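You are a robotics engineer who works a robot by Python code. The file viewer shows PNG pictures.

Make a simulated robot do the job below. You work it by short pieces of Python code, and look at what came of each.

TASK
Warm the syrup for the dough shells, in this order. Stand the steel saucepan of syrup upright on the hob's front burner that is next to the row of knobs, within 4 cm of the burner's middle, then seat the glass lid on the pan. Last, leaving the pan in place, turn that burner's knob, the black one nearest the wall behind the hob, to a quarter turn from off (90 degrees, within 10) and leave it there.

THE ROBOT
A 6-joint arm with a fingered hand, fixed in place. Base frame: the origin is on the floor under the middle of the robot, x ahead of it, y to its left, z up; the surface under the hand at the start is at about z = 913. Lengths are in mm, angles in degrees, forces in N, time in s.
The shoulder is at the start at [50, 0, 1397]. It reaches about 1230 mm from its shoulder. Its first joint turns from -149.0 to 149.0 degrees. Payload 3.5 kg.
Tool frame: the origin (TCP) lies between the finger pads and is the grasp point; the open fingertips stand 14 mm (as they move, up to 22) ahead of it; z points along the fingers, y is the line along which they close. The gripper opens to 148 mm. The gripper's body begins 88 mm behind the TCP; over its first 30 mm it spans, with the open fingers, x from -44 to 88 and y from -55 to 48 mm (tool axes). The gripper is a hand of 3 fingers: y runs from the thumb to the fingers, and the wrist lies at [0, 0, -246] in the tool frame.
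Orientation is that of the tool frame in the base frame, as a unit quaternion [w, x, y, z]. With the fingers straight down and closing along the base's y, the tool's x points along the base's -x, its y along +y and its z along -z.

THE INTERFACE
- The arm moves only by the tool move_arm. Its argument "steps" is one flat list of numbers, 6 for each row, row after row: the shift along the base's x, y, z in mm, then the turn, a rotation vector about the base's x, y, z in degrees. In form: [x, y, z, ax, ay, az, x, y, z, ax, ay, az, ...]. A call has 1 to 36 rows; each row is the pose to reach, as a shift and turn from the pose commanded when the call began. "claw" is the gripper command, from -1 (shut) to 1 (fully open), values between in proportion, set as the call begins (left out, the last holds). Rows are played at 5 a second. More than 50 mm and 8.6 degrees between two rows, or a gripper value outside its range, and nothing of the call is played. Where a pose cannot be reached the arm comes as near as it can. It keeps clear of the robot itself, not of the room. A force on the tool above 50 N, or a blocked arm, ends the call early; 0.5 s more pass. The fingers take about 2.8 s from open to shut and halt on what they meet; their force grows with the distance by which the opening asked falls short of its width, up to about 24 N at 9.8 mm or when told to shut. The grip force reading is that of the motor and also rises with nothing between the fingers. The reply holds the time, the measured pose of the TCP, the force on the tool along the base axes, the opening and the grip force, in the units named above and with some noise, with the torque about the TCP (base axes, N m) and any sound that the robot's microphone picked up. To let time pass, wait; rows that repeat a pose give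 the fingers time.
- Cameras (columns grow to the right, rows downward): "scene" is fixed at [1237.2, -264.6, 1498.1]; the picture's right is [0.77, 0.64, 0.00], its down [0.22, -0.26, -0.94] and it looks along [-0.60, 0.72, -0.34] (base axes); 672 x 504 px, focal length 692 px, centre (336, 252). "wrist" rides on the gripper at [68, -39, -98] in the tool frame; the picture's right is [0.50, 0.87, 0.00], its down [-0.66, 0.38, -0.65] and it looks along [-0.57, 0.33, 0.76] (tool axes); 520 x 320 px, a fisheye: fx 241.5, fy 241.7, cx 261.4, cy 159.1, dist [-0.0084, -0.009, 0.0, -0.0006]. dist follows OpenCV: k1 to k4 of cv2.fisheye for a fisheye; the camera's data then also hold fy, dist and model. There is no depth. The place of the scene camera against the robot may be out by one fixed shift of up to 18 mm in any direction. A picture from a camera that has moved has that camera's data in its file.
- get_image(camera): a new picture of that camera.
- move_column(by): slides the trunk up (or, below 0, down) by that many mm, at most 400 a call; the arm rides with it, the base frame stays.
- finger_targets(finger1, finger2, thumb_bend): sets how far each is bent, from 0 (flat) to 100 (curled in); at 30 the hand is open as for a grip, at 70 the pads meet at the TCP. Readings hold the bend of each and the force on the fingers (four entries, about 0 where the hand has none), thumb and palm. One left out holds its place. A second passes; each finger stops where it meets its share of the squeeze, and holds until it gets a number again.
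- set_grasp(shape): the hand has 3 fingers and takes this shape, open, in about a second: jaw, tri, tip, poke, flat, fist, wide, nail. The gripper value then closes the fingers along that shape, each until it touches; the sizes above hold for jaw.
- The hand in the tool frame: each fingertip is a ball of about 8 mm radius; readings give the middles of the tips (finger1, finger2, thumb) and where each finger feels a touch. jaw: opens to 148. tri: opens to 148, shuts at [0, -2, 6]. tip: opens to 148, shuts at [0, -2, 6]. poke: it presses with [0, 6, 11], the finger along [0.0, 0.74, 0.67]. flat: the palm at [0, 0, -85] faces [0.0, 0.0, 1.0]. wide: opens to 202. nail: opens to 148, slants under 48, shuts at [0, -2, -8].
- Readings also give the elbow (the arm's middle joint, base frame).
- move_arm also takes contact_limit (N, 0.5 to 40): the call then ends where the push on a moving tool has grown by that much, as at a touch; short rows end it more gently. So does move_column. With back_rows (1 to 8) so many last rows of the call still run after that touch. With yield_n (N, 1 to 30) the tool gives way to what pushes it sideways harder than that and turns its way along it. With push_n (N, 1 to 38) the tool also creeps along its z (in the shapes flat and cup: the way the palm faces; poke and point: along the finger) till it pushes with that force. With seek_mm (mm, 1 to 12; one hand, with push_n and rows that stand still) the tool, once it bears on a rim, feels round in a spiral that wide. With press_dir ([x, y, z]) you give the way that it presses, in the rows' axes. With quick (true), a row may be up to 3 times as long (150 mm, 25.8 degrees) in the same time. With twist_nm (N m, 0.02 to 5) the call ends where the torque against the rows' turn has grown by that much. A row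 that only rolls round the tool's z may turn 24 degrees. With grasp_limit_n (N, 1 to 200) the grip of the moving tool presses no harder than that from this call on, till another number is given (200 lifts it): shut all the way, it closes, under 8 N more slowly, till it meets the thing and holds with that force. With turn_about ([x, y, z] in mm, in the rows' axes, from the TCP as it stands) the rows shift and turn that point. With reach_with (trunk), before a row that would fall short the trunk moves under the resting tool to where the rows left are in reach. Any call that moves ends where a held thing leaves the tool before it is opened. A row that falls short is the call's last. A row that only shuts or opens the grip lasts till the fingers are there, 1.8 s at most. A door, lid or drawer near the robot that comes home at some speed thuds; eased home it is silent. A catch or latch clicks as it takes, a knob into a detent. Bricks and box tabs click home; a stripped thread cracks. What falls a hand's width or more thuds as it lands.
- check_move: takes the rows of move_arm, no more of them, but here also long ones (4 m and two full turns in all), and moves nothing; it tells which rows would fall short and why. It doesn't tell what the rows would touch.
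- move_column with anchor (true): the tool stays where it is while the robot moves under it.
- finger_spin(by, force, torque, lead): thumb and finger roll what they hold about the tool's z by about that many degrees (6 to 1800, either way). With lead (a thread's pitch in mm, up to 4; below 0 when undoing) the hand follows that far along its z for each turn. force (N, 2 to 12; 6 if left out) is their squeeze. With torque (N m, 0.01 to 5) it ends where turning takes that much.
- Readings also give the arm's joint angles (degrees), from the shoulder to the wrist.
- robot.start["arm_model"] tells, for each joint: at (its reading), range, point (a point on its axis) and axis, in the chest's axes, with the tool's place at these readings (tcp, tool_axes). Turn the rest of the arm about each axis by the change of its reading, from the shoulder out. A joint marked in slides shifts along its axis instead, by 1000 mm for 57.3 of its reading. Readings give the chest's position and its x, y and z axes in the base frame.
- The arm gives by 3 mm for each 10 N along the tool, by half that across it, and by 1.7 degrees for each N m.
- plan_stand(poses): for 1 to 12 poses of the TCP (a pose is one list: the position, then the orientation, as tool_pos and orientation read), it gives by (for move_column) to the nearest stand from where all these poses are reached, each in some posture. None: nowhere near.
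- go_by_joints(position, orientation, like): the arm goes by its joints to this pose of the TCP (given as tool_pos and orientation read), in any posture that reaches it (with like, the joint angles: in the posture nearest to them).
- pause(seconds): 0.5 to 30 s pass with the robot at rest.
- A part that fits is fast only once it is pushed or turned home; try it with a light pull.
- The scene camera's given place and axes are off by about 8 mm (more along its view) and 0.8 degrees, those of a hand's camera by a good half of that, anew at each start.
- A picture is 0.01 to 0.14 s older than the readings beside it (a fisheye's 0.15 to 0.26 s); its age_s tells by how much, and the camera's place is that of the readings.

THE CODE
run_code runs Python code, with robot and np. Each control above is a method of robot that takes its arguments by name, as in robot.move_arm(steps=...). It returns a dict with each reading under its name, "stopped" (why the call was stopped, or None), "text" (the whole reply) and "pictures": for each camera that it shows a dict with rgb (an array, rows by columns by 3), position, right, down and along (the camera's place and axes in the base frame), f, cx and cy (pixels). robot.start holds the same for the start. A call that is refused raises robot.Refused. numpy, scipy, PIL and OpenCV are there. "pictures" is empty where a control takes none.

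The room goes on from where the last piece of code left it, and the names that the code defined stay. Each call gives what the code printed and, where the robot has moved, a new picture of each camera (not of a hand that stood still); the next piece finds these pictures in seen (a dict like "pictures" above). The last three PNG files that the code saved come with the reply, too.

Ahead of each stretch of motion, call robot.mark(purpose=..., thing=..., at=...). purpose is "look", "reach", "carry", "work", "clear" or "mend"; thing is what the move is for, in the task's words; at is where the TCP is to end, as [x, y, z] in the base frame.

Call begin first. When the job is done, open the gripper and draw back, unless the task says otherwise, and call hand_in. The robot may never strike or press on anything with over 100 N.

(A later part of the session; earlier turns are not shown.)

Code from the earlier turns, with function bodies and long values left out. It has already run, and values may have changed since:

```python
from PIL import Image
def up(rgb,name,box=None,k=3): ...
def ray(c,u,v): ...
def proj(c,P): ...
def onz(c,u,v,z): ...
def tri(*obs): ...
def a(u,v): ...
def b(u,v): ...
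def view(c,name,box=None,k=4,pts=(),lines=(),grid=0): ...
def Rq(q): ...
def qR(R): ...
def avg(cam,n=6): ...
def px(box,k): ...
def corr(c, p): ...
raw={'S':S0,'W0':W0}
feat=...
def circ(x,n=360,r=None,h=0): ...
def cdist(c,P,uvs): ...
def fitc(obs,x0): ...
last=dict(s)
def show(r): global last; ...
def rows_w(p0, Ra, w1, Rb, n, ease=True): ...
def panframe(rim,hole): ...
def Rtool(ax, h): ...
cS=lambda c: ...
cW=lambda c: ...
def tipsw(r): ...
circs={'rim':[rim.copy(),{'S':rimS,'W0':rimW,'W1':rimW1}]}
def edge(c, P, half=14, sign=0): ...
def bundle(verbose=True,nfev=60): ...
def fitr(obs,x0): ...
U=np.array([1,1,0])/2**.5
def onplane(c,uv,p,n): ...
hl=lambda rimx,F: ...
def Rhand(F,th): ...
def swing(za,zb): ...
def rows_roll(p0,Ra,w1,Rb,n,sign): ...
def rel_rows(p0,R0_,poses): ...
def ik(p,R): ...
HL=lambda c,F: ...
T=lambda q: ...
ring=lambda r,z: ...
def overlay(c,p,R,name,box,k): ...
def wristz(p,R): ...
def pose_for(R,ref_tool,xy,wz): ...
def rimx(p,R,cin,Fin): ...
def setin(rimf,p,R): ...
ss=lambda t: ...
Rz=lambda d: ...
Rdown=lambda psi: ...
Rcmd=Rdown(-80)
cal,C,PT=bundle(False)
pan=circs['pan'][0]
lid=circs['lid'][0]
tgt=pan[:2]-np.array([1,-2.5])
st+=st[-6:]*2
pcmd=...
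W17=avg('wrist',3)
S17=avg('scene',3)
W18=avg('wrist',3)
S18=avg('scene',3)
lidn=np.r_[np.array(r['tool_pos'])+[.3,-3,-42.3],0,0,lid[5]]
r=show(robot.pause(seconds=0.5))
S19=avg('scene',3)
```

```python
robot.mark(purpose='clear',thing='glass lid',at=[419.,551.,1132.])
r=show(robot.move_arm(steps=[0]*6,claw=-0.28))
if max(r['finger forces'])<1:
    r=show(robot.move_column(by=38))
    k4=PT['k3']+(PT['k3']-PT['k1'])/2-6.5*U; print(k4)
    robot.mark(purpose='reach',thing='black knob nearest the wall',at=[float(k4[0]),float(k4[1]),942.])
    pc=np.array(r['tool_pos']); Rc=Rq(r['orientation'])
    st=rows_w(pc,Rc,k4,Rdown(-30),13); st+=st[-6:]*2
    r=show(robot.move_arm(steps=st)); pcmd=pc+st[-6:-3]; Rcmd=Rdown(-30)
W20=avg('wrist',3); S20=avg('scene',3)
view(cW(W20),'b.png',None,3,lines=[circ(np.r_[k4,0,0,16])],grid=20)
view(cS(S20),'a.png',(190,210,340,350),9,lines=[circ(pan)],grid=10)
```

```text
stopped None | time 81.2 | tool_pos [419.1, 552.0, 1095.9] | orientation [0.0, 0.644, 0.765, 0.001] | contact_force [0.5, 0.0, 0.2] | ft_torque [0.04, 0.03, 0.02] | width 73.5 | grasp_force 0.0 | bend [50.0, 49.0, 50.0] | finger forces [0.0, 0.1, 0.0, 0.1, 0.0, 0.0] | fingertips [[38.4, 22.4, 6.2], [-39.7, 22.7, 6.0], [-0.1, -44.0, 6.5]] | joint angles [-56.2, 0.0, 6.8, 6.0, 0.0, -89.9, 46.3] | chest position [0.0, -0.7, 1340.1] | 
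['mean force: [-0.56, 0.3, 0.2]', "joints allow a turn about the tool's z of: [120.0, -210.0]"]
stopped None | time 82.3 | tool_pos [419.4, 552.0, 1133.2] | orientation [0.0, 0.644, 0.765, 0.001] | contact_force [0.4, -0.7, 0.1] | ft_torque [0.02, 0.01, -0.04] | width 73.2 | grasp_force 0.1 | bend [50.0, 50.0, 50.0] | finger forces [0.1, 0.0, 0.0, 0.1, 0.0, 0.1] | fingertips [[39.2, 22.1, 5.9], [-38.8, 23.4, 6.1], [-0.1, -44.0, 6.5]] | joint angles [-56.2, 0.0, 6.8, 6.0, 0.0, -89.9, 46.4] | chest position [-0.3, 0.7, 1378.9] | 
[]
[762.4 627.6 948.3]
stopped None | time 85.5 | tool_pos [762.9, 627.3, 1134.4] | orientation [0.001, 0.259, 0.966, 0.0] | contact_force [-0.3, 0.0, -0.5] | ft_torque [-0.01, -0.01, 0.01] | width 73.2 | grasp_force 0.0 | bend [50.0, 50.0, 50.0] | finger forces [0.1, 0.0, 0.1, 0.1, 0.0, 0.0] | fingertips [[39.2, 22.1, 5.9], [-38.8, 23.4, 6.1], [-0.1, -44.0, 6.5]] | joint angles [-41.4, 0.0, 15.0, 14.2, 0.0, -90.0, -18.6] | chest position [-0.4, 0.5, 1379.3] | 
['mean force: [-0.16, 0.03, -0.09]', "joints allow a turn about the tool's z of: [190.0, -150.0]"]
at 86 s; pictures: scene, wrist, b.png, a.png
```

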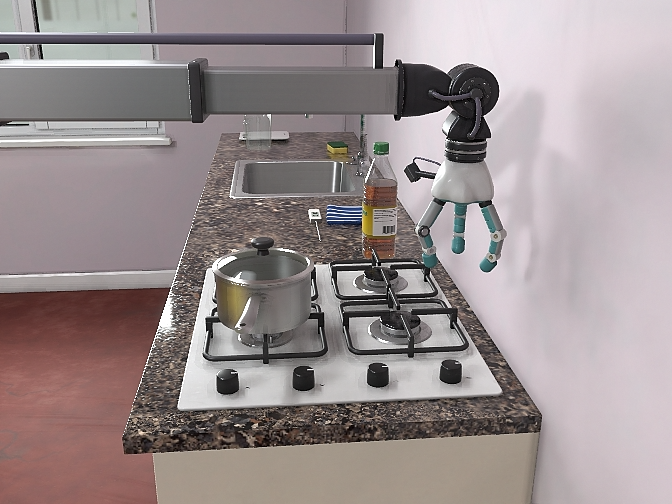

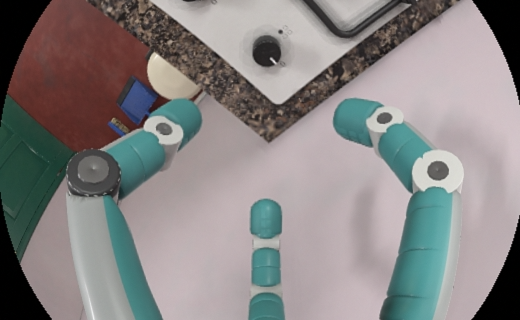

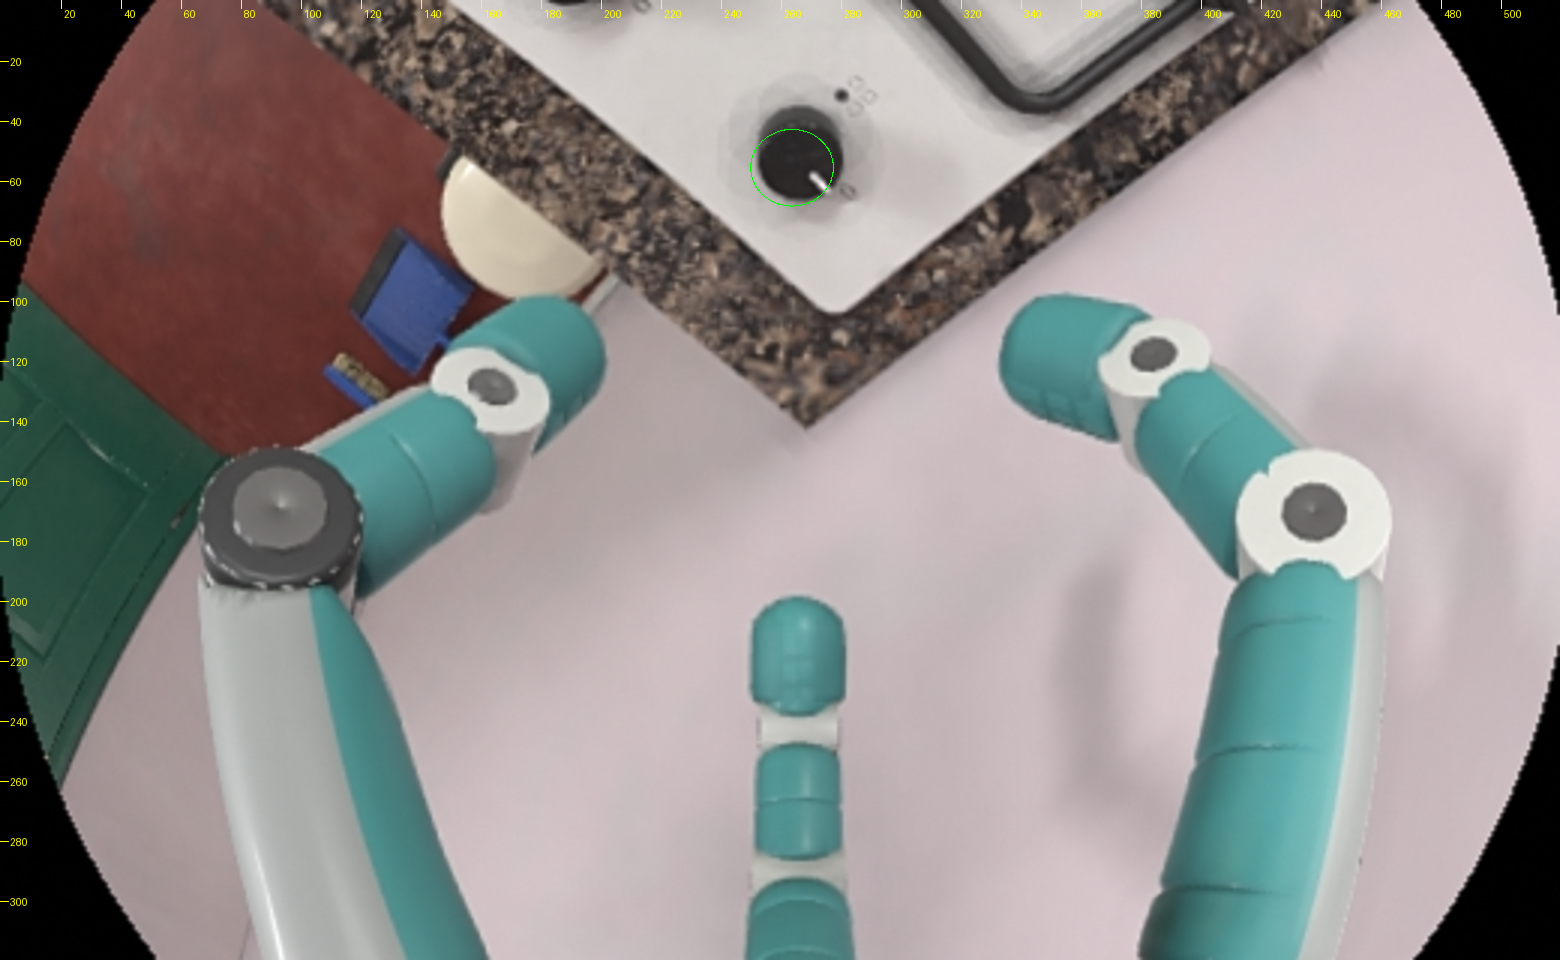

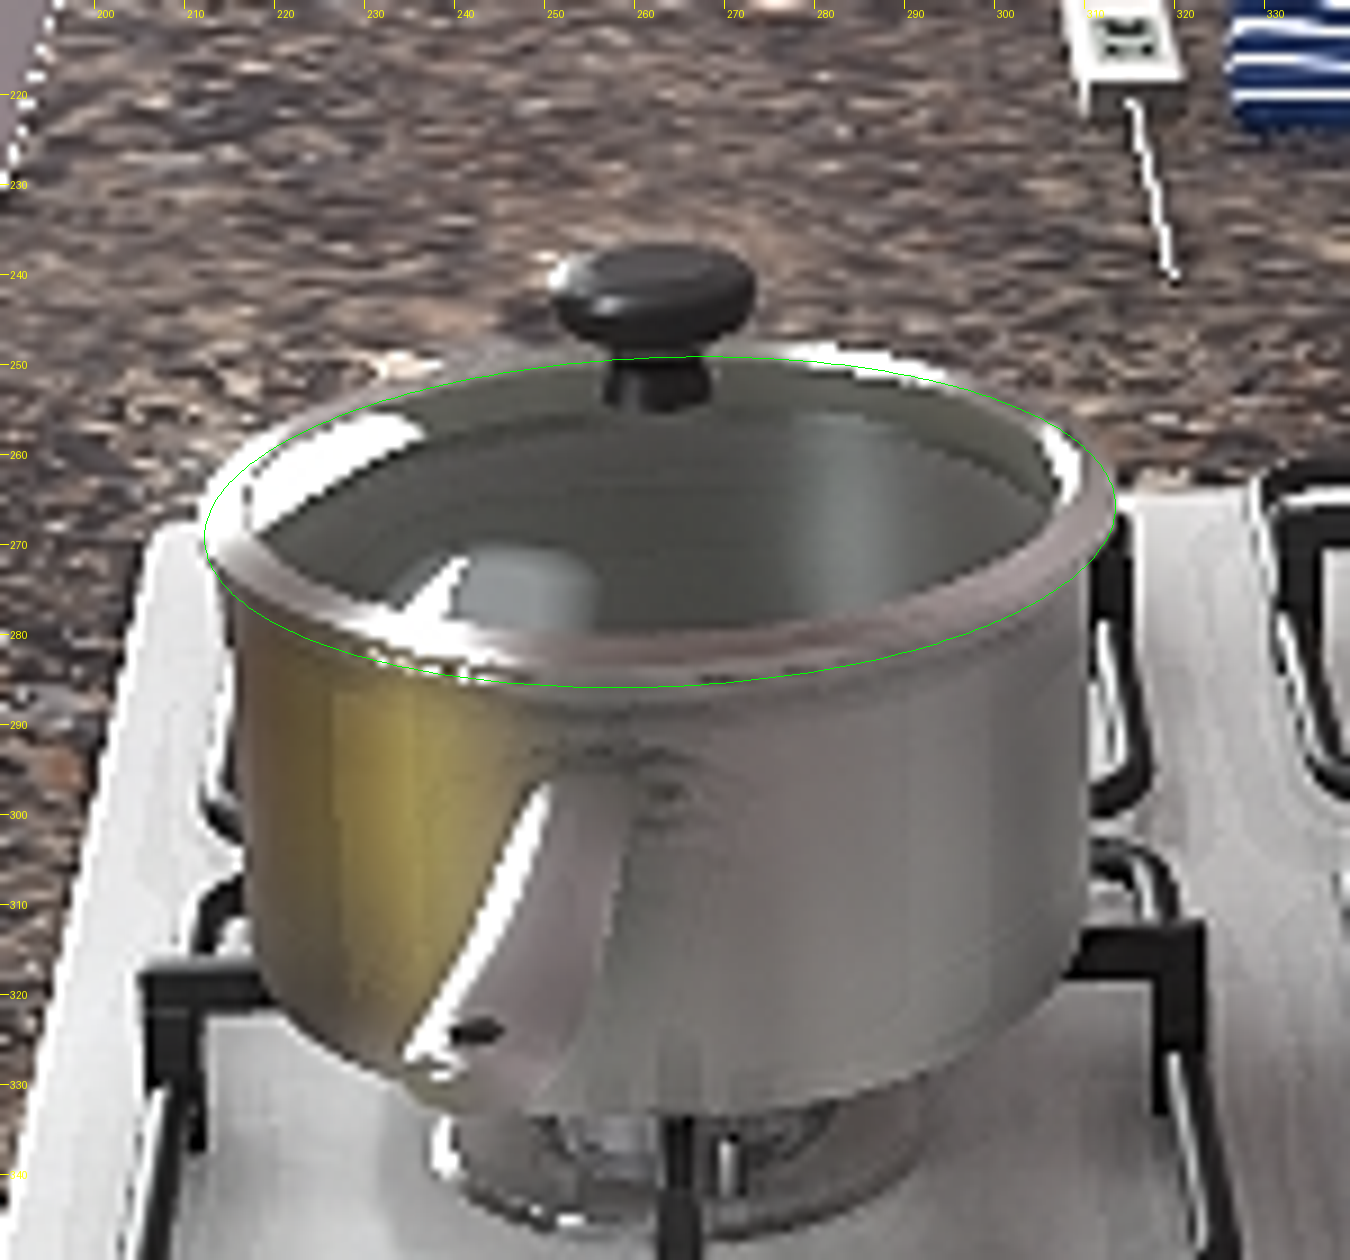

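```python
view(cW(W20),'b.png',(230,15,310,150),10,grid=10)
view(cS(S20),'a.png',(425,345,550,425),11,grid=10)
```

```text
at 86 s; pictures: b.png, a.png
```

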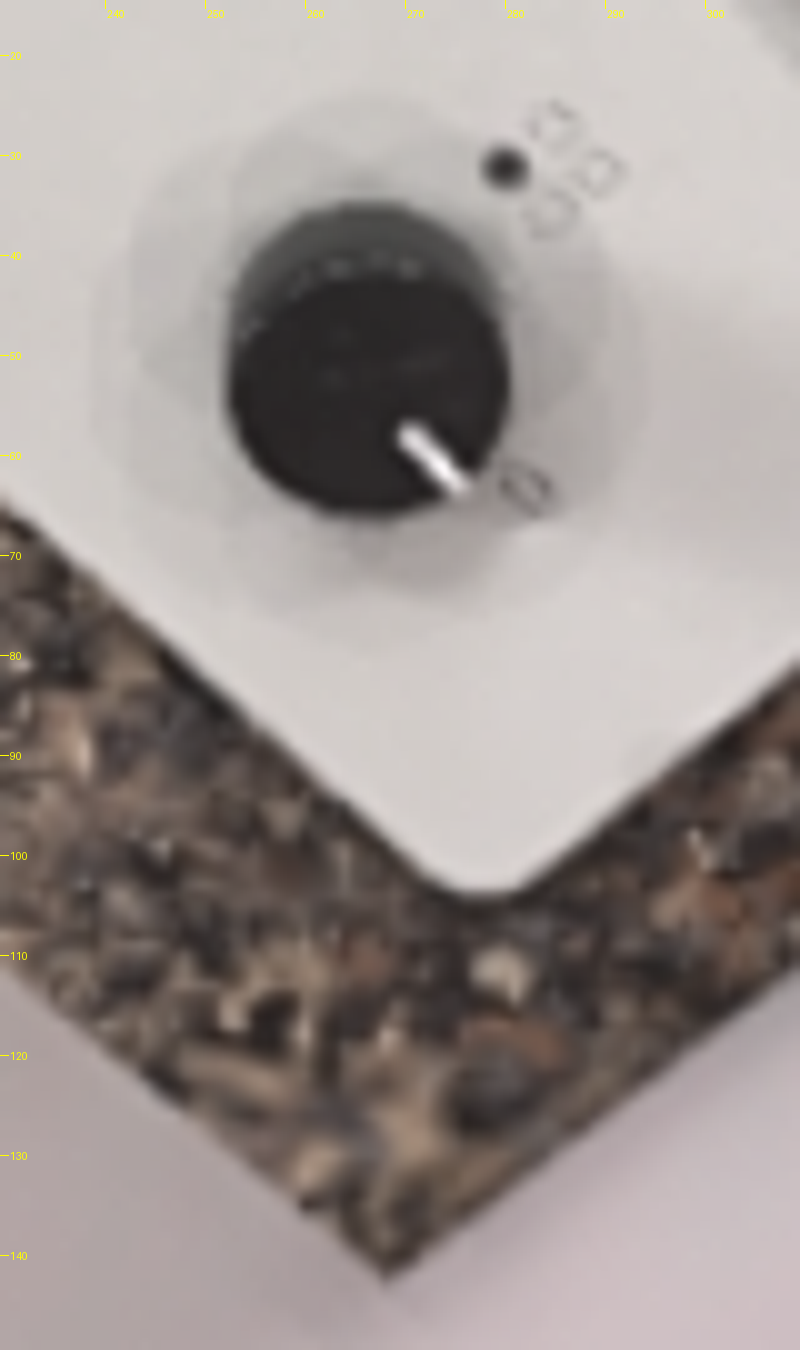

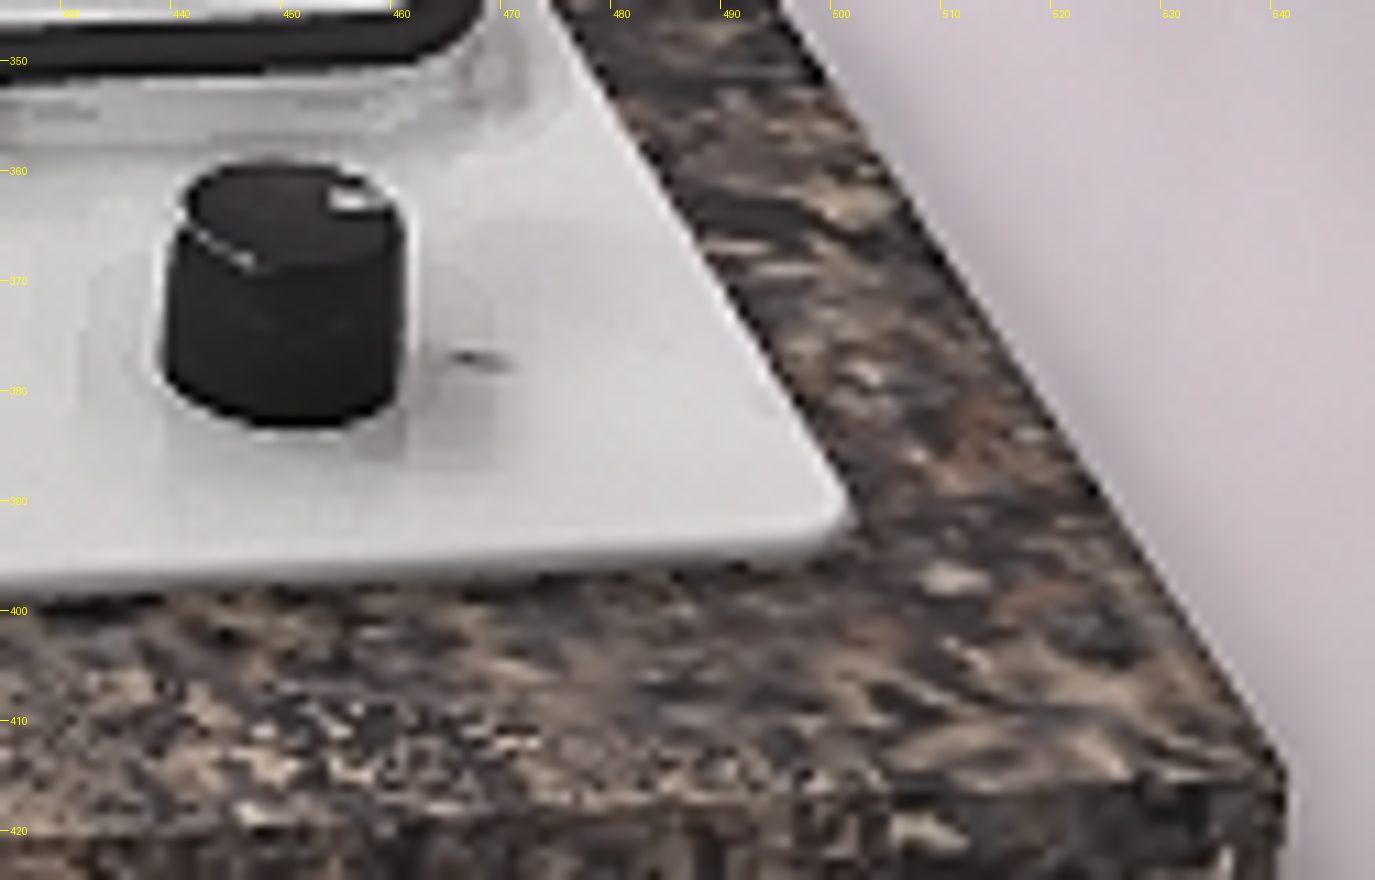

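```python
w10=px((230,15),10); s11=px((425,345),11); raw['W20']=W20
feat['ctr']['W20']=w10(390,1282)
feat['k4']={'S':s11(330,197),'W20':w10(402,428)}
feat['c4']={'S':s11(290,214),'W20':w10(369,388)}
feat['zero4']={'S':s11(480,360),'W20':w10(526,488)}
feat['fleck']={'S':s11(953,578),'W20':w10(500,972)}
cal,C,PT=bundle(False); pan=circs['pan'][0]
for k in('ctr','k4','c4','zero4','fleck','k3','k2','k1'): print(k,PT[k],[(c,(proj(C[c],PT[k])[0]-uv).round(1)) for c,uv in feat[k].items()])
K=PT['c4']; e=onz(C['W20'],*w10(466,492),PT['k4'][2]); print('pointer az',np.degrees(np.arctan2(*(e-K)[1::-1])),'zero az',np.degrees(np.arctan2(*(PT['zero4']-K)[1::-1])),'r',np.linalg.norm(onz(C['W20'],*w10(510,385),K[2])-K))
```

```text
cal [11.46, -3.74, 1.63, -0.25, 0.5, 0.06, -2.52, -5.74, 4.61, -0.04, -0.19, 0.28, 6.72, 960.28, 948.23] cost 54.99306944728052 13
rim [699.477, 597.426, 1042.624, -0.053, -0.571, 88.713] sd [0.632, 1.004, 1.353, 0.008, 0.01, 0.38] 
rim5 [744.168, 686.631, 1038.661, 0.172, 0.197, 89.21] sd [0.739, 1.463, 1.591, 0.007, 0.006, 0.722] 
pan [420.53, 548.449, 1054.501, 0.0, -0.0, 89.061] sd [1.281, 1.275, 1.478, 0.003, 0.003, 0.533] 
lid [1.363, 855.493, 921.314, 0.002, 0.001, 91.248] sd [0.875, 0.966, 1.781, 0.004, 0.003, 0.589] 
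ctr [917.1 635.5 912.7] [('S', array([0., 0.])), ('W1', array([ 0.1, -0.3])), ('W5', array([-0.1,  0.4])), ('W20', array([-0. , -0.1]))]
k4 [765.1 634.6 948. ] [('S', array([-0.1, -0.5])), ('W20', array([-0.1,  0.1]))]
c4 [761.  630.9 944.4] [('S', array([ 0., -0.])), ('W20', array([-0., -0.]))]
zero4 [782.3 652.1 918.1] [('S', array([-0.2,  0. ])), ('W20', array([0.1, 0.1]))]
fleck [860.  651.3 912. ] [('S', array([ 0., -0.])), ('W20', array([-0., -0.]))]
k3 [681.7 548.6 948.2] [('S', array([-0.2,  0.1])), ('W0', array([0.1, 0.4]))]
k2 [597.6 462.6 948.3] [('S', array([-0.1,  0.7])), ('W0', array([-1.3,  0.5])), ('W13', array([-1.5, -0.8]))]
k1 [511.3 380.5 948.4] [('S', array([0. , 0.4])), ('W0', array([ 0.1, -0.1]))]
pointer az 43.440534789475585 zero az 44.77574836920682 r 16.582790065818003
at 86 s; pictures: none, as the robot has not moved
```

```python
robot.mark(purpose='reach',thing='black knob nearest the wall',at=[761.,630.7,941.])
d=np.array([761.0-762.7,630.7-627.4,0])
r=show(robot.move_arm(steps=list(d)+[0,0,0]))
r=show(robot.move_column(by=-192.5))
print(np.array(r['tool_pos'])-[761,630.7,941])
W21=avg('wrist',2); S21=avg('scene',2)
view(cW(W21),'b.png',(140,60,400,260),5,lines=[circ(np.r_[K,0,0,16.6])],pts=tipsw(last),grid=20)
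view(cS(S21),'a.png',(390,280,530,410),8,pts=tipsw(last),grid=10)
```

```text
stopped None | time 86.1 | tool_pos [760.0, 631.2, 1133.8] | orientation [0.001, 0.259, 0.966, 0.0] | contact_force [-0.7, 0.3, 0.6] | ft_torque [0.03, -0.04, -0.03] | width 73.2 | grasp_force 0.0 | bend [50.0, 50.0, 50.0] | finger forces [0.0, 0.0, 0.0, 0.1, 0.0, 0.0] | fingertips [[39.2, 22.1, 5.9], [-38.8, 23.4, 6.1], [-0.1, -44.0, 6.5]] | joint angles [-41.6, 0.0, 15.0, 14.2, 0.0, -90.0, -18.4] | chest position [-0.3, 0.8, 1379.2] | 
["joints allow a turn about the tool's z of: [190.0, -150.0]"]
stopped None | time 88.8 | tool_pos [761.0, 631.5, 941.2] | orientation [0.001, 0.259, 0.966, 0.0] | contact_force [0.8, 0.5, 0.8] | ft_torque [0.0, 0.01, 0.03] | width 73.2 | grasp_force 0.1 | bend [50.0, 50.0, 50.0] | finger forces [0.0, 0.1, 0.0, 0.0, 0.0, 0.0] | fingertips [[39.2, 22.1, 5.9], [-38.8, 23.4, 6.1], [-0.1, -44.0, 6.5]] | joint angles [-41.6, 0.0, 15.0, 14.3, 0.0, -90.0, -18.4] | chest position [0.3, 0.6, 1185.4] | 
[]
[0.  0.8 0.2]
at 89 s; pictures: scene, wrist, b.png, a.png
```

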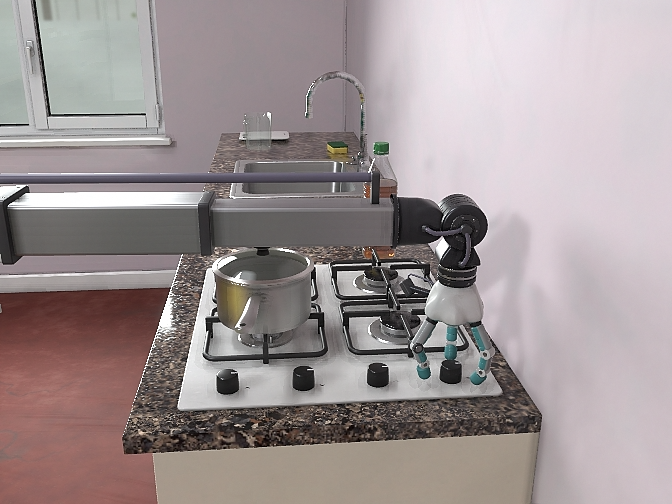

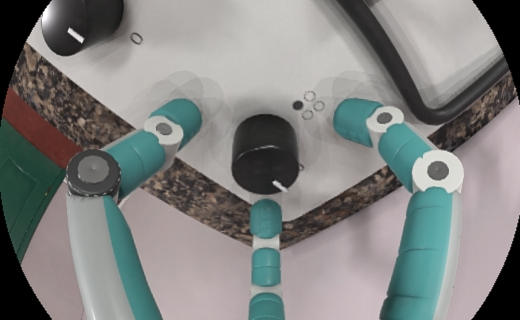

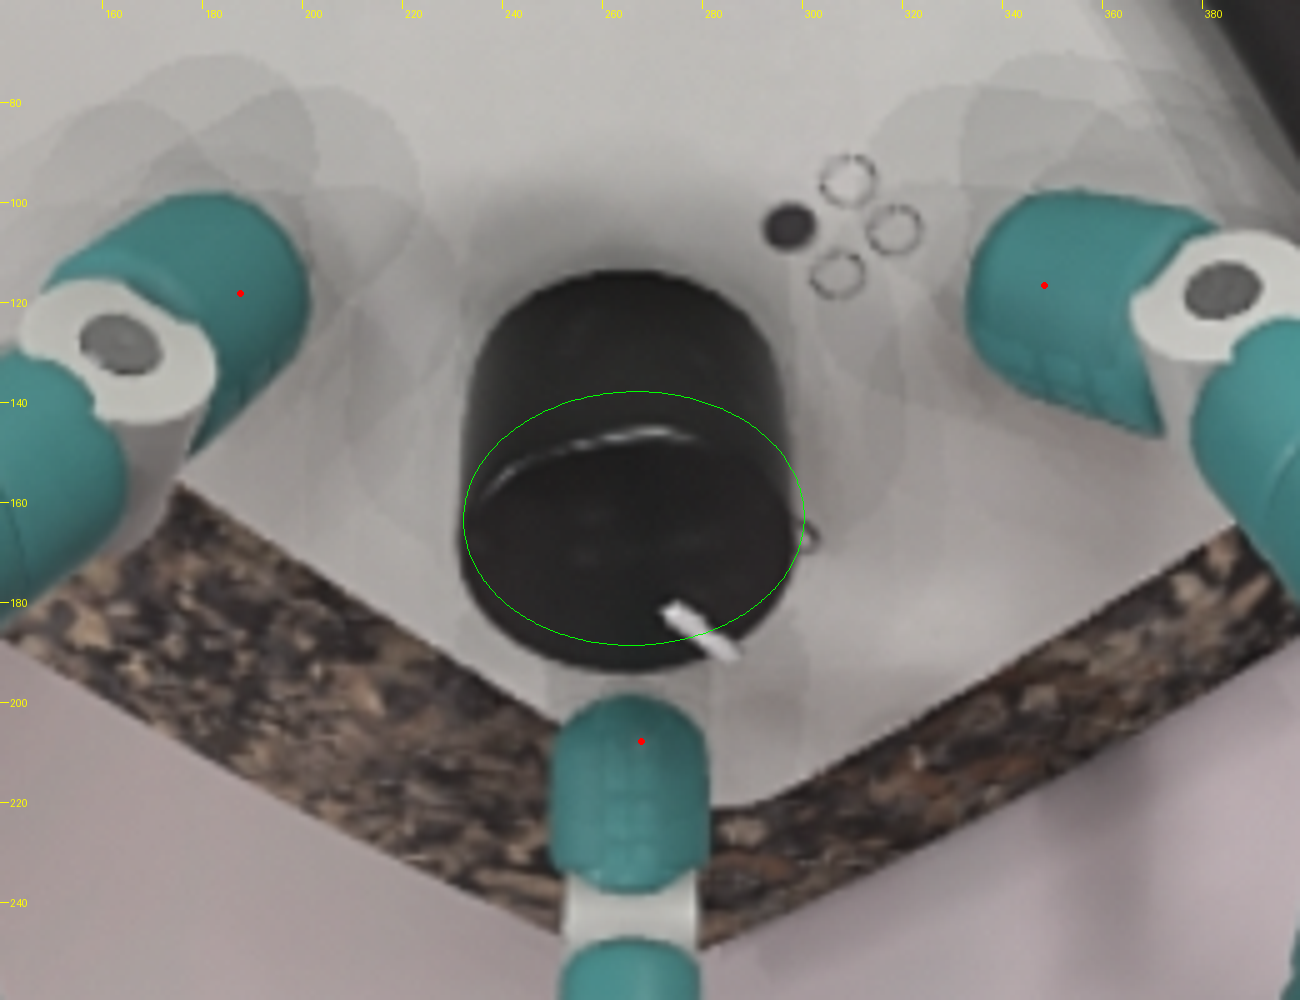

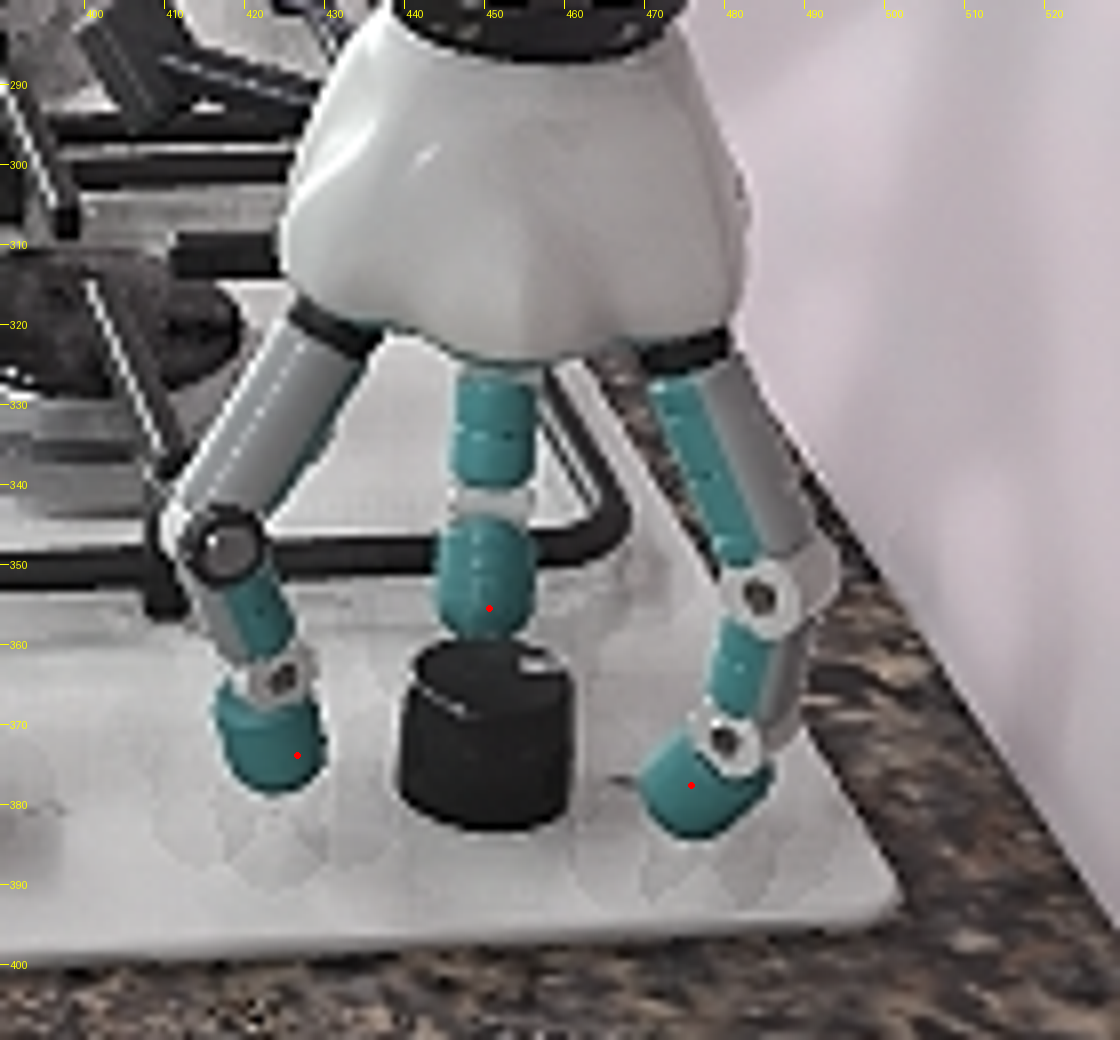

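```python
r=show(robot.move_arm(steps=[0]*6*3,claw=-1,grasp_limit_n=18))
def circ3(T):
    T=np.array(T)[:,:2]; A=np.c_[2*T,np.ones(3)]; x=np.linalg.solve(A,(T**2).sum(1)); return x[:2],np.sqrt(x[2]+x[:2]@x[:2])
print(circ3(r['touch']),circ3(r['fingertips']))
W22=avg('wrist',2)
view(cW(W22),'b.png',(180,90,360,240),6,grid=20)
```

```text
stopped None | time 91.7 | tool_pos [760.9, 631.9, 940.8] | orientation [0.001, 0.259, 0.966, 0.0] | contact_force [-1.0, 1.1, -1.0] | ft_torque [-0.01, 0.0, -0.02] | width 30.5 | grasp_force 12.6 | bend [64.0, 61.0, 62.0] | finger forces [10.4, 10.6, 0.1, 0.0, 10.8, 0.1] | fingertips [[17.6, 9.8, 5.0], [-22.0, 11.9, 4.9], [0.4, -21.7, 5.2]] | joint angles [-41.6, 0.0, 15.0, 14.3, 0.0, -90.0, -18.4] | chest position [0.5, 0.9, 1185.4] | 
['mean force: [-0.14, -0.03, 0.04]', 'touch: [[13.2, 7.7, 6.7], [-17.3, 8.4, 6.7], [0.1, -16.9, 5.6]]', "joints allow a turn about the tool's z of: [190.0, -150.0]"]
(array([-2.2,  0.1]), np.float64(17.18862335114993)) (array([-2.8,  0.5]), np.float64(22.389023920782098))
at 92 s; pictures: scene, wrist, b.png
```

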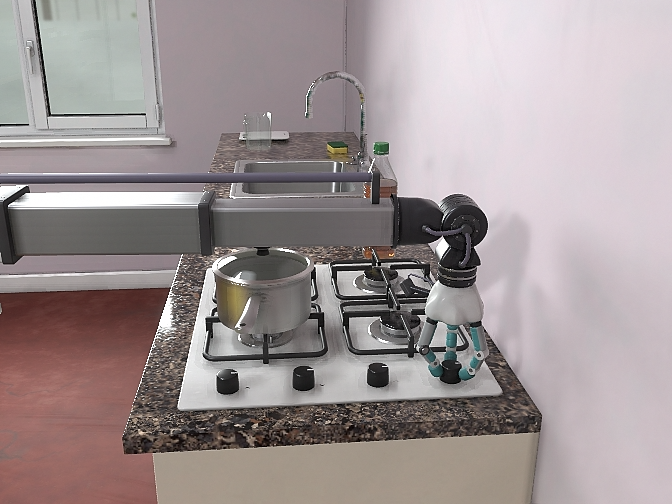

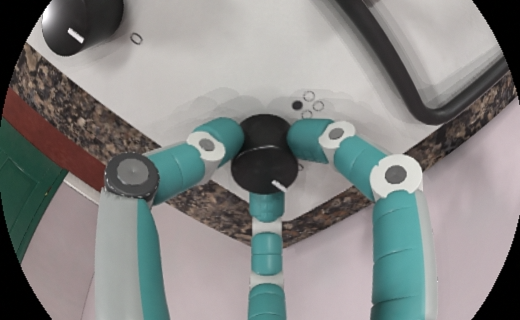

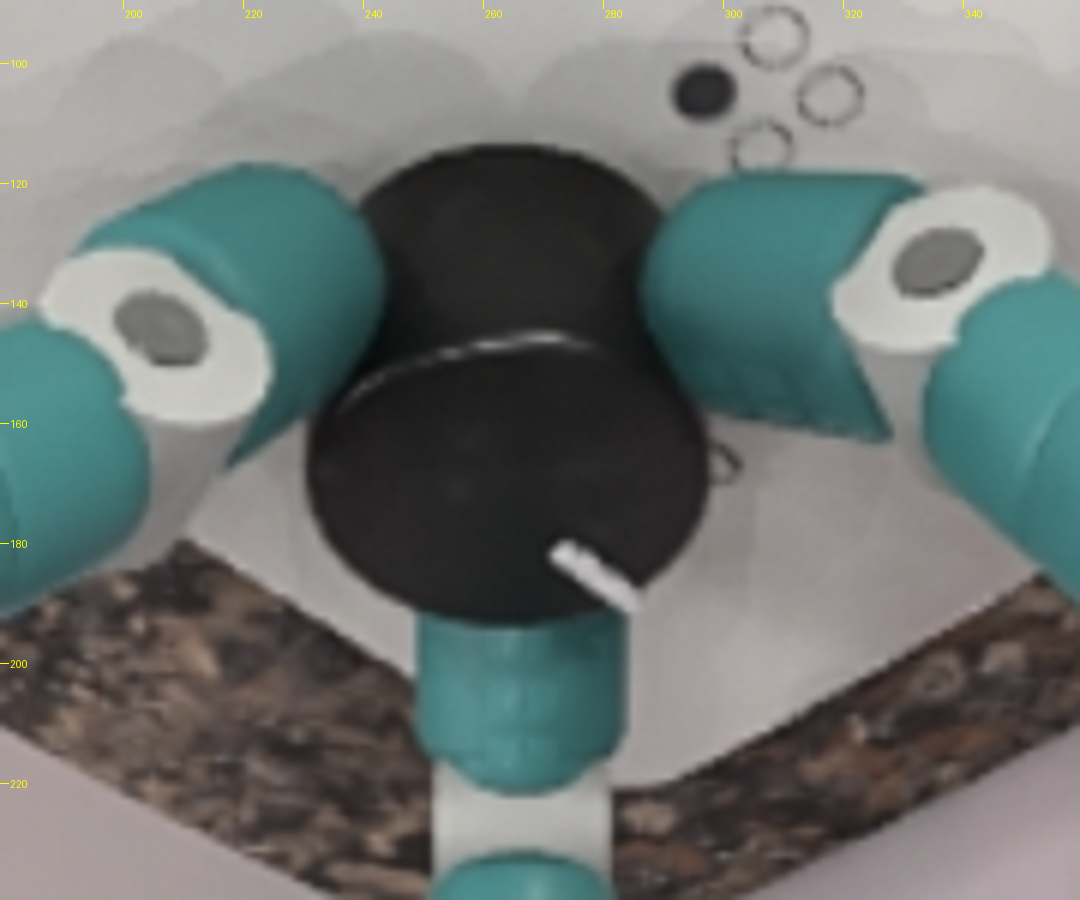

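```python
robot.mark(purpose='work',thing='black knob nearest the wall',at=[762.,628.5,941.])
kt=np.array([-2.4,0.3,0]); off=Rq(last['orientation'])@kt; off[2]=0
st=[]
for a_ in(2,5,9,13,17,20): st+=[0,0,0,0,0,a_]
r=show(robot.move_arm(steps=st,turn_about=off.tolist(),twist_nm=0.3))
W23=avg('wrist',2)
view(cW(W23),'b.png',(180,90,360,240),6,grid=20)
```

```text
stopped stopped in row 5: the torque grew by the amount asked; the commanded pose is now the measured one | time 93.2 | tool_pos [760.3, 631.2, 940.7] | orientation [-0.001, 0.163, 0.987, -0.001] | contact_force [-3.6, 0.7, -0.3] | ft_torque [-0.01, -0.01, -0.31] | width 30.0 | grasp_force 17.9 | bend [65.0, 61.0, 62.0] | finger forces [14.5, 17.1, 0.0, 0.0, 17.4, 0.0] | fingertips [[15.8, 11.9, 4.7], [-22.8, 9.8, 6.3], [0.4, -21.7, 5.2]] | joint angles [-41.6, 0.0, 15.0, 14.3, 0.0, -90.2, -29.7] | chest position [-1.0, 1.4, 1185.1] | 
['touch: [[10.8, 9.4, 5.0], [-18.8, 8.5, 5.6], [-1.0, -16.7, 4.9]]', "joints allow a turn about the tool's z of: [200.0, -140.0]", 'stopped in row 5: the torque grew by the amount asked; the commanded pose is now the measured one']
at 93 s; pictures: scene, wrist, b.png
```

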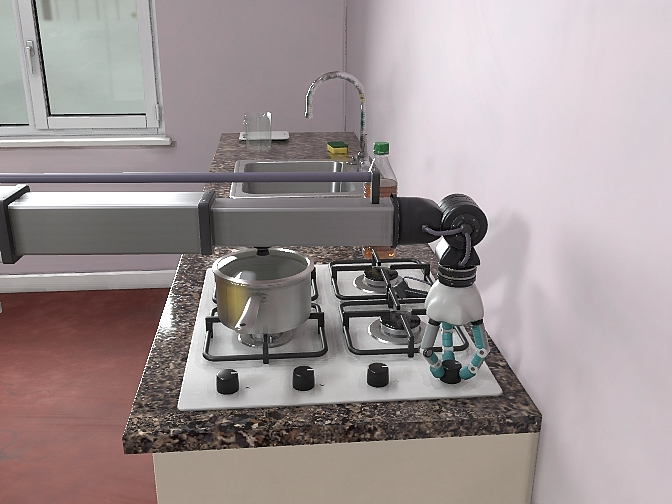

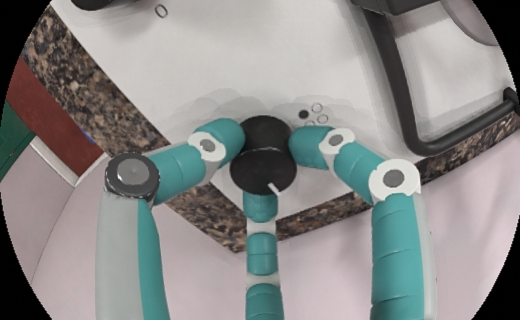

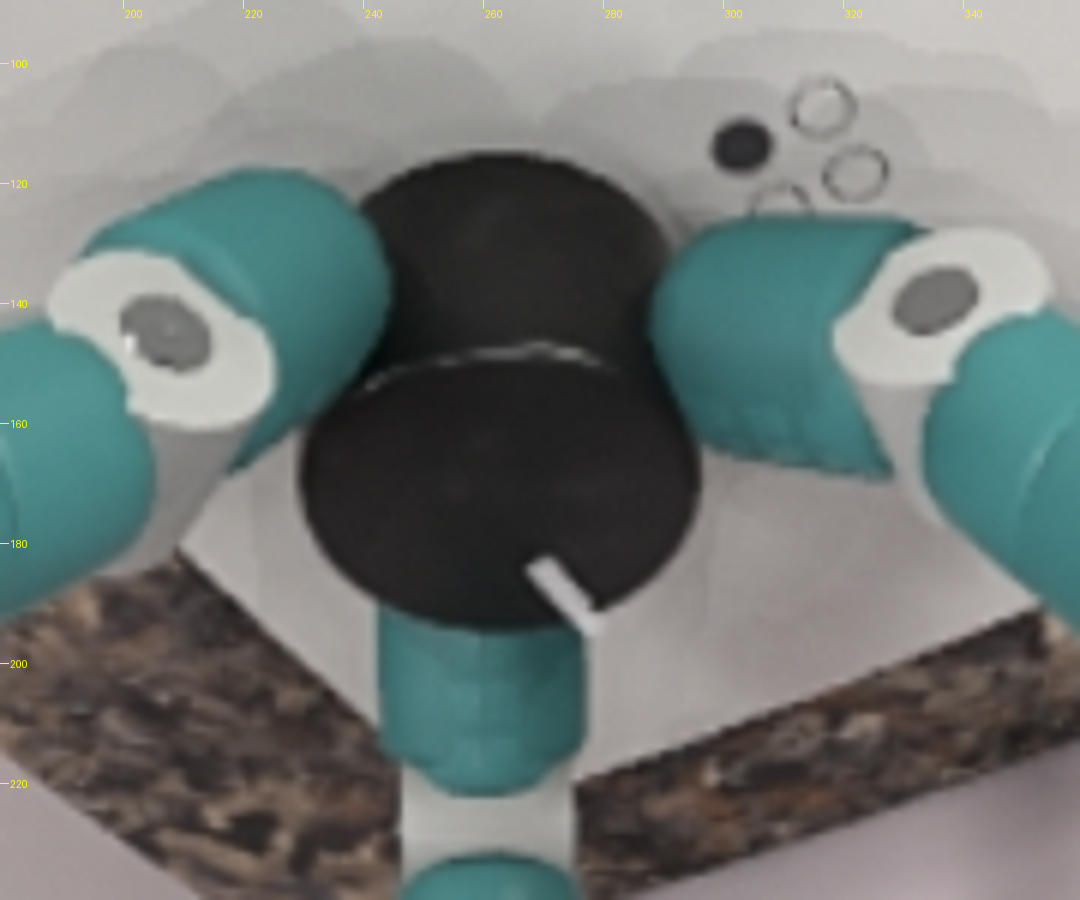

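```python
def pointer(c,show_=False,zt=948.2):
    c=cW(c); g=c['rgb'].astype(float).mean(2)
    # top-down view of the knob's top
    from scipy.ndimage import map_coordinates as mc
    n=241; xs=np.linspace(-30,30,n); X,Y=np.meshgrid(xs,-xs)
    P=np.stack([K[0]+X.ravel(),K[1]+Y.ravel(),np.full(n*n,zt)],1); q=proj(c,P)
    img=np.stack([mc(c['rgb'][...,k].astype(float),q[:,::-1].T,order=1) for k in range(3)],1).reshape(n,n,3)
    gg=img.min(2); m=(gg>120)&(np.hypot(X,Y)<22)
    from scipy.ndimage import label
    L,k=label(m); best=None
    for i in range(1,k+1):
        mm=L==i; rr=np.hypot(X[mm],Y[mm])
        if rr.min()<11 and mm.sum()>100 and (best is None or rr.min()<best[0]): best=(rr.min(),mm)
    mm=best[1]; pts=np.c_[X[mm],Y[mm]]; i0=np.argmin(np.hypot(*pts.T)); pts=pts[np.linalg.norm(pts-pts[i0],axis=1)<8.5]
    ce=pts.mean(0); u=np.linalg.svd(pts-ce)[2][0]; u*=np.sign(u@ce)
    return np.degrees(np.arctan2(u[1],u[0])).round(1),ce.round(1),img.astype(np.uint8)
outs=[pointer(w) for w in(W21,W22,W23)]; print([o[:2] for o in outs])
Image.fromarray(np.hstack([o[2] for o in outs])).resize((241*6,241*2)).save('b.png')
```

```text
[(np.float64(42.4), array([10. ,  6.2])), (np.float64(44.1), array([9.4, 6.3])), (np.float64(43.3), array([10.2,  6.2]))]
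at 93 s; pictures: b.png
```

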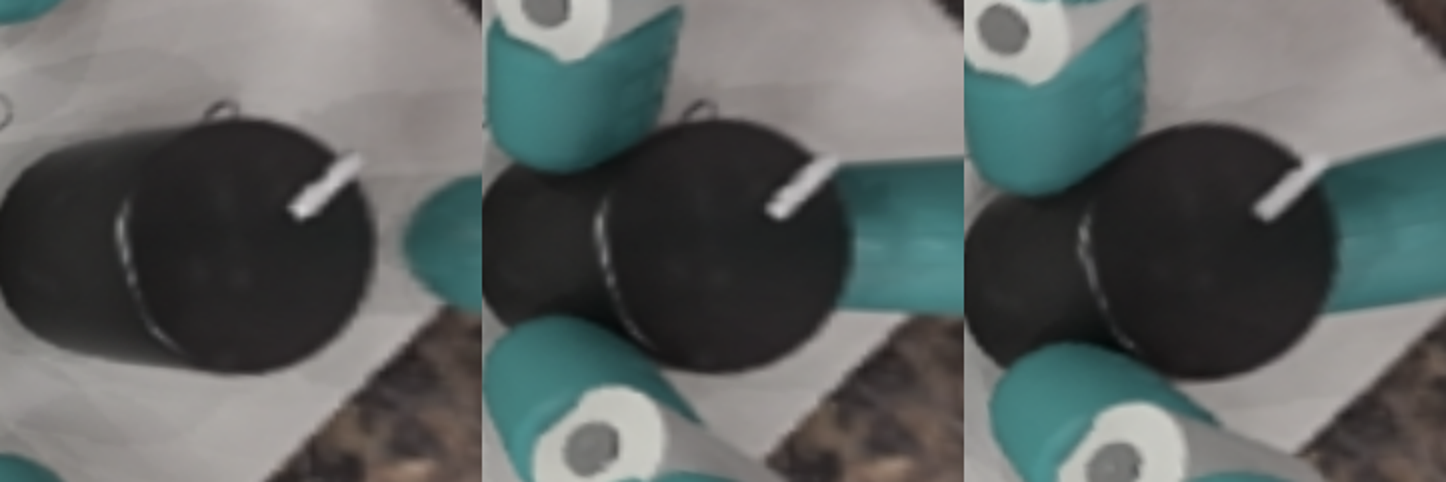

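```python
off=Rq(last['orientation'])@kt; off[2]=0
st=[]
for a_ in(-4,-9,-14,-18,-22,-25): st+=[0,0,0,0,0,a_]
r=show(robot.move_arm(steps=st,turn_about=off.tolist(),twist_nm=0.6))
W24=avg('wrist',2); o=pointer(W24); print(o[:2]); Image.fromarray(o[2]).resize((482,482)).save('b.png')
```

```text
stopped None | time 94.9 | tool_pos [761.2, 630.9, 939.6] | orientation [-0.002, 0.367, 0.93, -0.003] | contact_force [2.1, -1.9, -0.2] | ft_torque [0.01, 0.01, 0.01] | width 30.0 | grasp_force 18.3 | bend [63.0, 63.0, 62.0] | finger forces [16.5, 14.7, 0.1, 0.0, 15.3, 0.0] | fingertips [[18.8, 7.5, 5.7], [-18.0, 15.5, 5.0], [-1.0, -20.9, 5.3]] | joint angles [-41.5, 0.0, 15.0, 14.3, 0.1, -90.4, -5.5] | chest position [-0.7, 1.0, 1185.1] | 
['touch: [[14.6, 6.4, 6.3], [-14.3, 10.8, 5.4], [-0.4, -16.0, 5.0]]', "joints allow a turn about the tool's z of: [170.0, -160.0]"]
(np.float64(37.7), array([11.2,  6.7]))
at 95 s; pictures: scene, wrist, b.png
```

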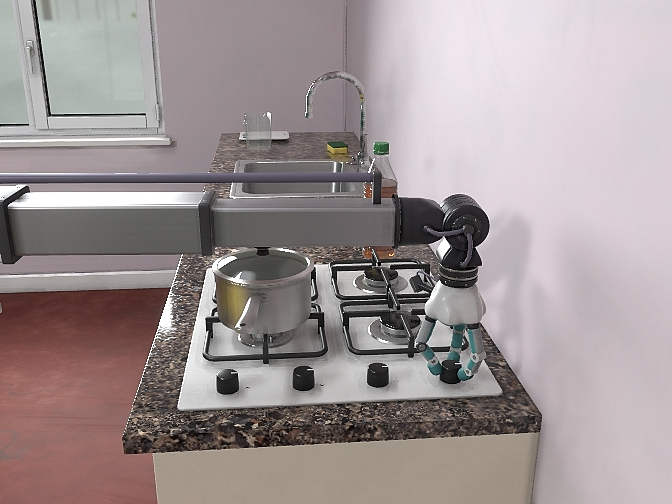

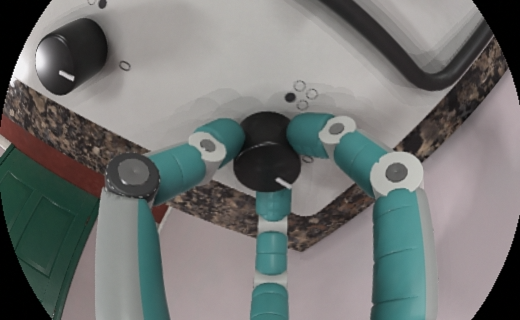

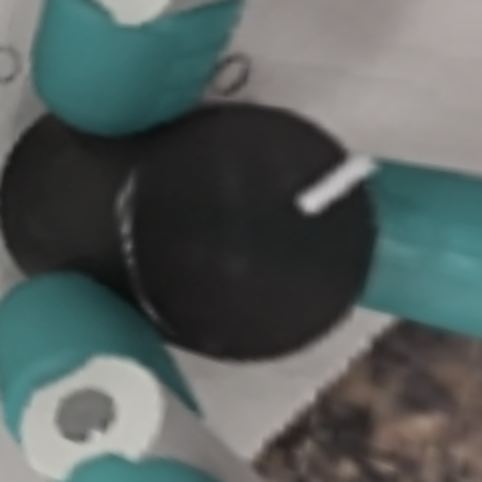

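```python
r=show(robot.pause(seconds=0.5)); print(r['text'])
W25=avg('wrist',2); o=pointer(W25); print(o[:2]); Image.fromarray(o[2]).resize((482,482)).save('b.png')
```

```text
stopped None | time 95.4 | tool_pos [760.9, 631.4, 939.6] | orientation [-0.002, 0.367, 0.93, -0.003] | contact_force [3.0, -1.6, -0.8] | ft_torque [-0.02, -0.04, 0.01] | width 30.0 | grasp_force 18.2 | bend [63.0, 62.0, 62.0] | finger forces [16.0, 16.4, 0.0, 0.0, 15.9, 0.0] | fingertips [[19.4, 8.9, 4.8], [-18.3, 13.8, 4.9], [-1.0, -20.9, 5.3]] | joint angles [-41.6, 0.0, 15.0, 14.3, 0.0, -90.3, -5.4] | chest position [-0.7, 1.0, 1185.1] | 
['mean force: [2.87, -1.6, 0.34]', 'touch: [[14.0, 6.8, 6.5], [-14.7, 11.6, 4.7], [-0.5, -17.3, 5.4]]']
time: 95.4
tool_pos: [760.9, 631.4, 939.6]
orientation: [-0.002, 0.367, 0.93, -0.003]
contact_force: [3.0, -1.6, -0.8]
mean force: [2.87, -1.6, 0.34]
ft_torque: [-0.02, -0.04, 0.01]
width: 30.0
grasp_force: 18.2
shape: wide
bend: [63.0, 62.0, 62.0]
finger forces: [16.0, 16.4, 0.0, 0.0, 15.9, 0.0]
fingertips: [[19.4, 8.9, 4.8], [-18.3, 13.8, 4.9], [-1.0, -20.9, 5.3]]
touch: [[14.0, 6.8, 6.5], [-14.7, 11.6, 4.7], [-0.5, -17.3, 5.4]]
joint angles: [-41.6, 0.0, 15.0, 14.3, 0.0, -90.3, -5.4]
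elbow: [689.6, 562.7, 1184.4]
trunk travel left (down, up): [-702.0, 268.0]
chest position: [-0.7, 1.0, 1185.1]
chest axes: [[1.0, -0.0001, -0.0006], [0.0001, 1.0, -0.0003], [0.0006, 0.0003, 1.0]]
(np.float64(33.1), array([9.8, 5.2]))
at 96 s; pictures: scene, wrist, b.png
```

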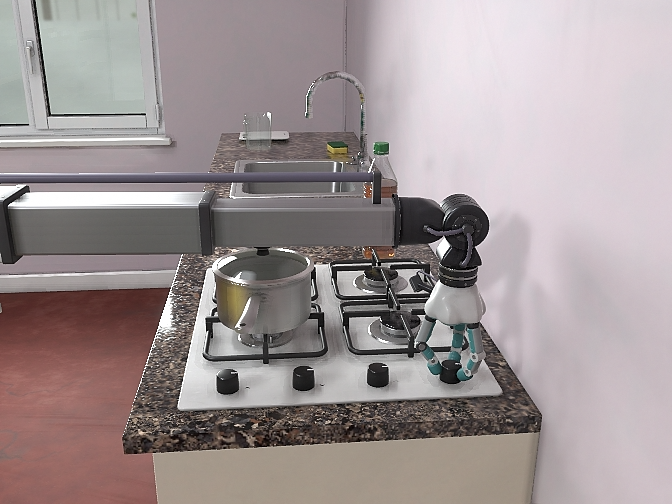

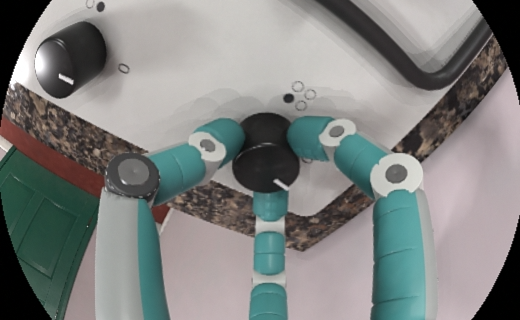

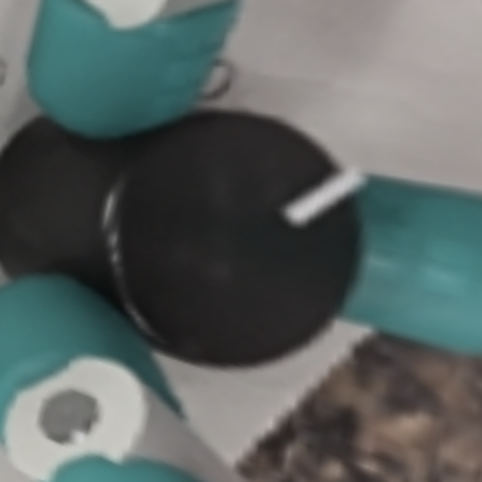

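```python
off=np.array([1.9,-1.0,0]); st=[]; n=15
for i in range(1,n+1): st+=[0,0,0,0,0,-80*ss(i/n)]
st+=st[-6:]*3
r=show(robot.move_arm(steps=st,turn_about=off.tolist(),twist_nm=0.4))
W26=avg('wrist',3); o=pointer(W26); print(o[:2]); Image.fromarray(o[2]).resize((482,482)).save('b.png')
```

```text
stopped None | time 99.3 | tool_pos [764.3, 632.2, 941.6] | orientation [-0.001, 0.879, 0.476, 0.0] | contact_force [3.0, -2.1, -0.7] | ft_torque [-0.05, -0.03, 0.04] | width 30.2 | grasp_force 18.0 | bend [64.0, 62.0, 62.0] | finger forces [15.1, 17.3, 0.1, 0.0, 14.8, 0.0] | fingertips [[16.0, 9.8, 4.3], [-19.8, 13.4, 4.9], [-1.0, -20.9, 5.3]] | joint angles [-41.5, 0.0, 15.0, 14.4, 0.1, -89.9, 74.6] | chest position [-0.7, 0.9, 1185.1] | 
['mean force: [2.73, -1.53, 0.28]', 'touch: [[13.1, 8.1, 5.7], [-15.6, 10.3, 4.6], [-0.8, -16.2, 5.1]]', "joints allow a turn about the tool's z of: [90.0, -240.0]", 'heard: click']
(np.float64(-46.7), array([-5.9, -5.8]))
at 99 s; pictures: scene, wrist, b.png
```

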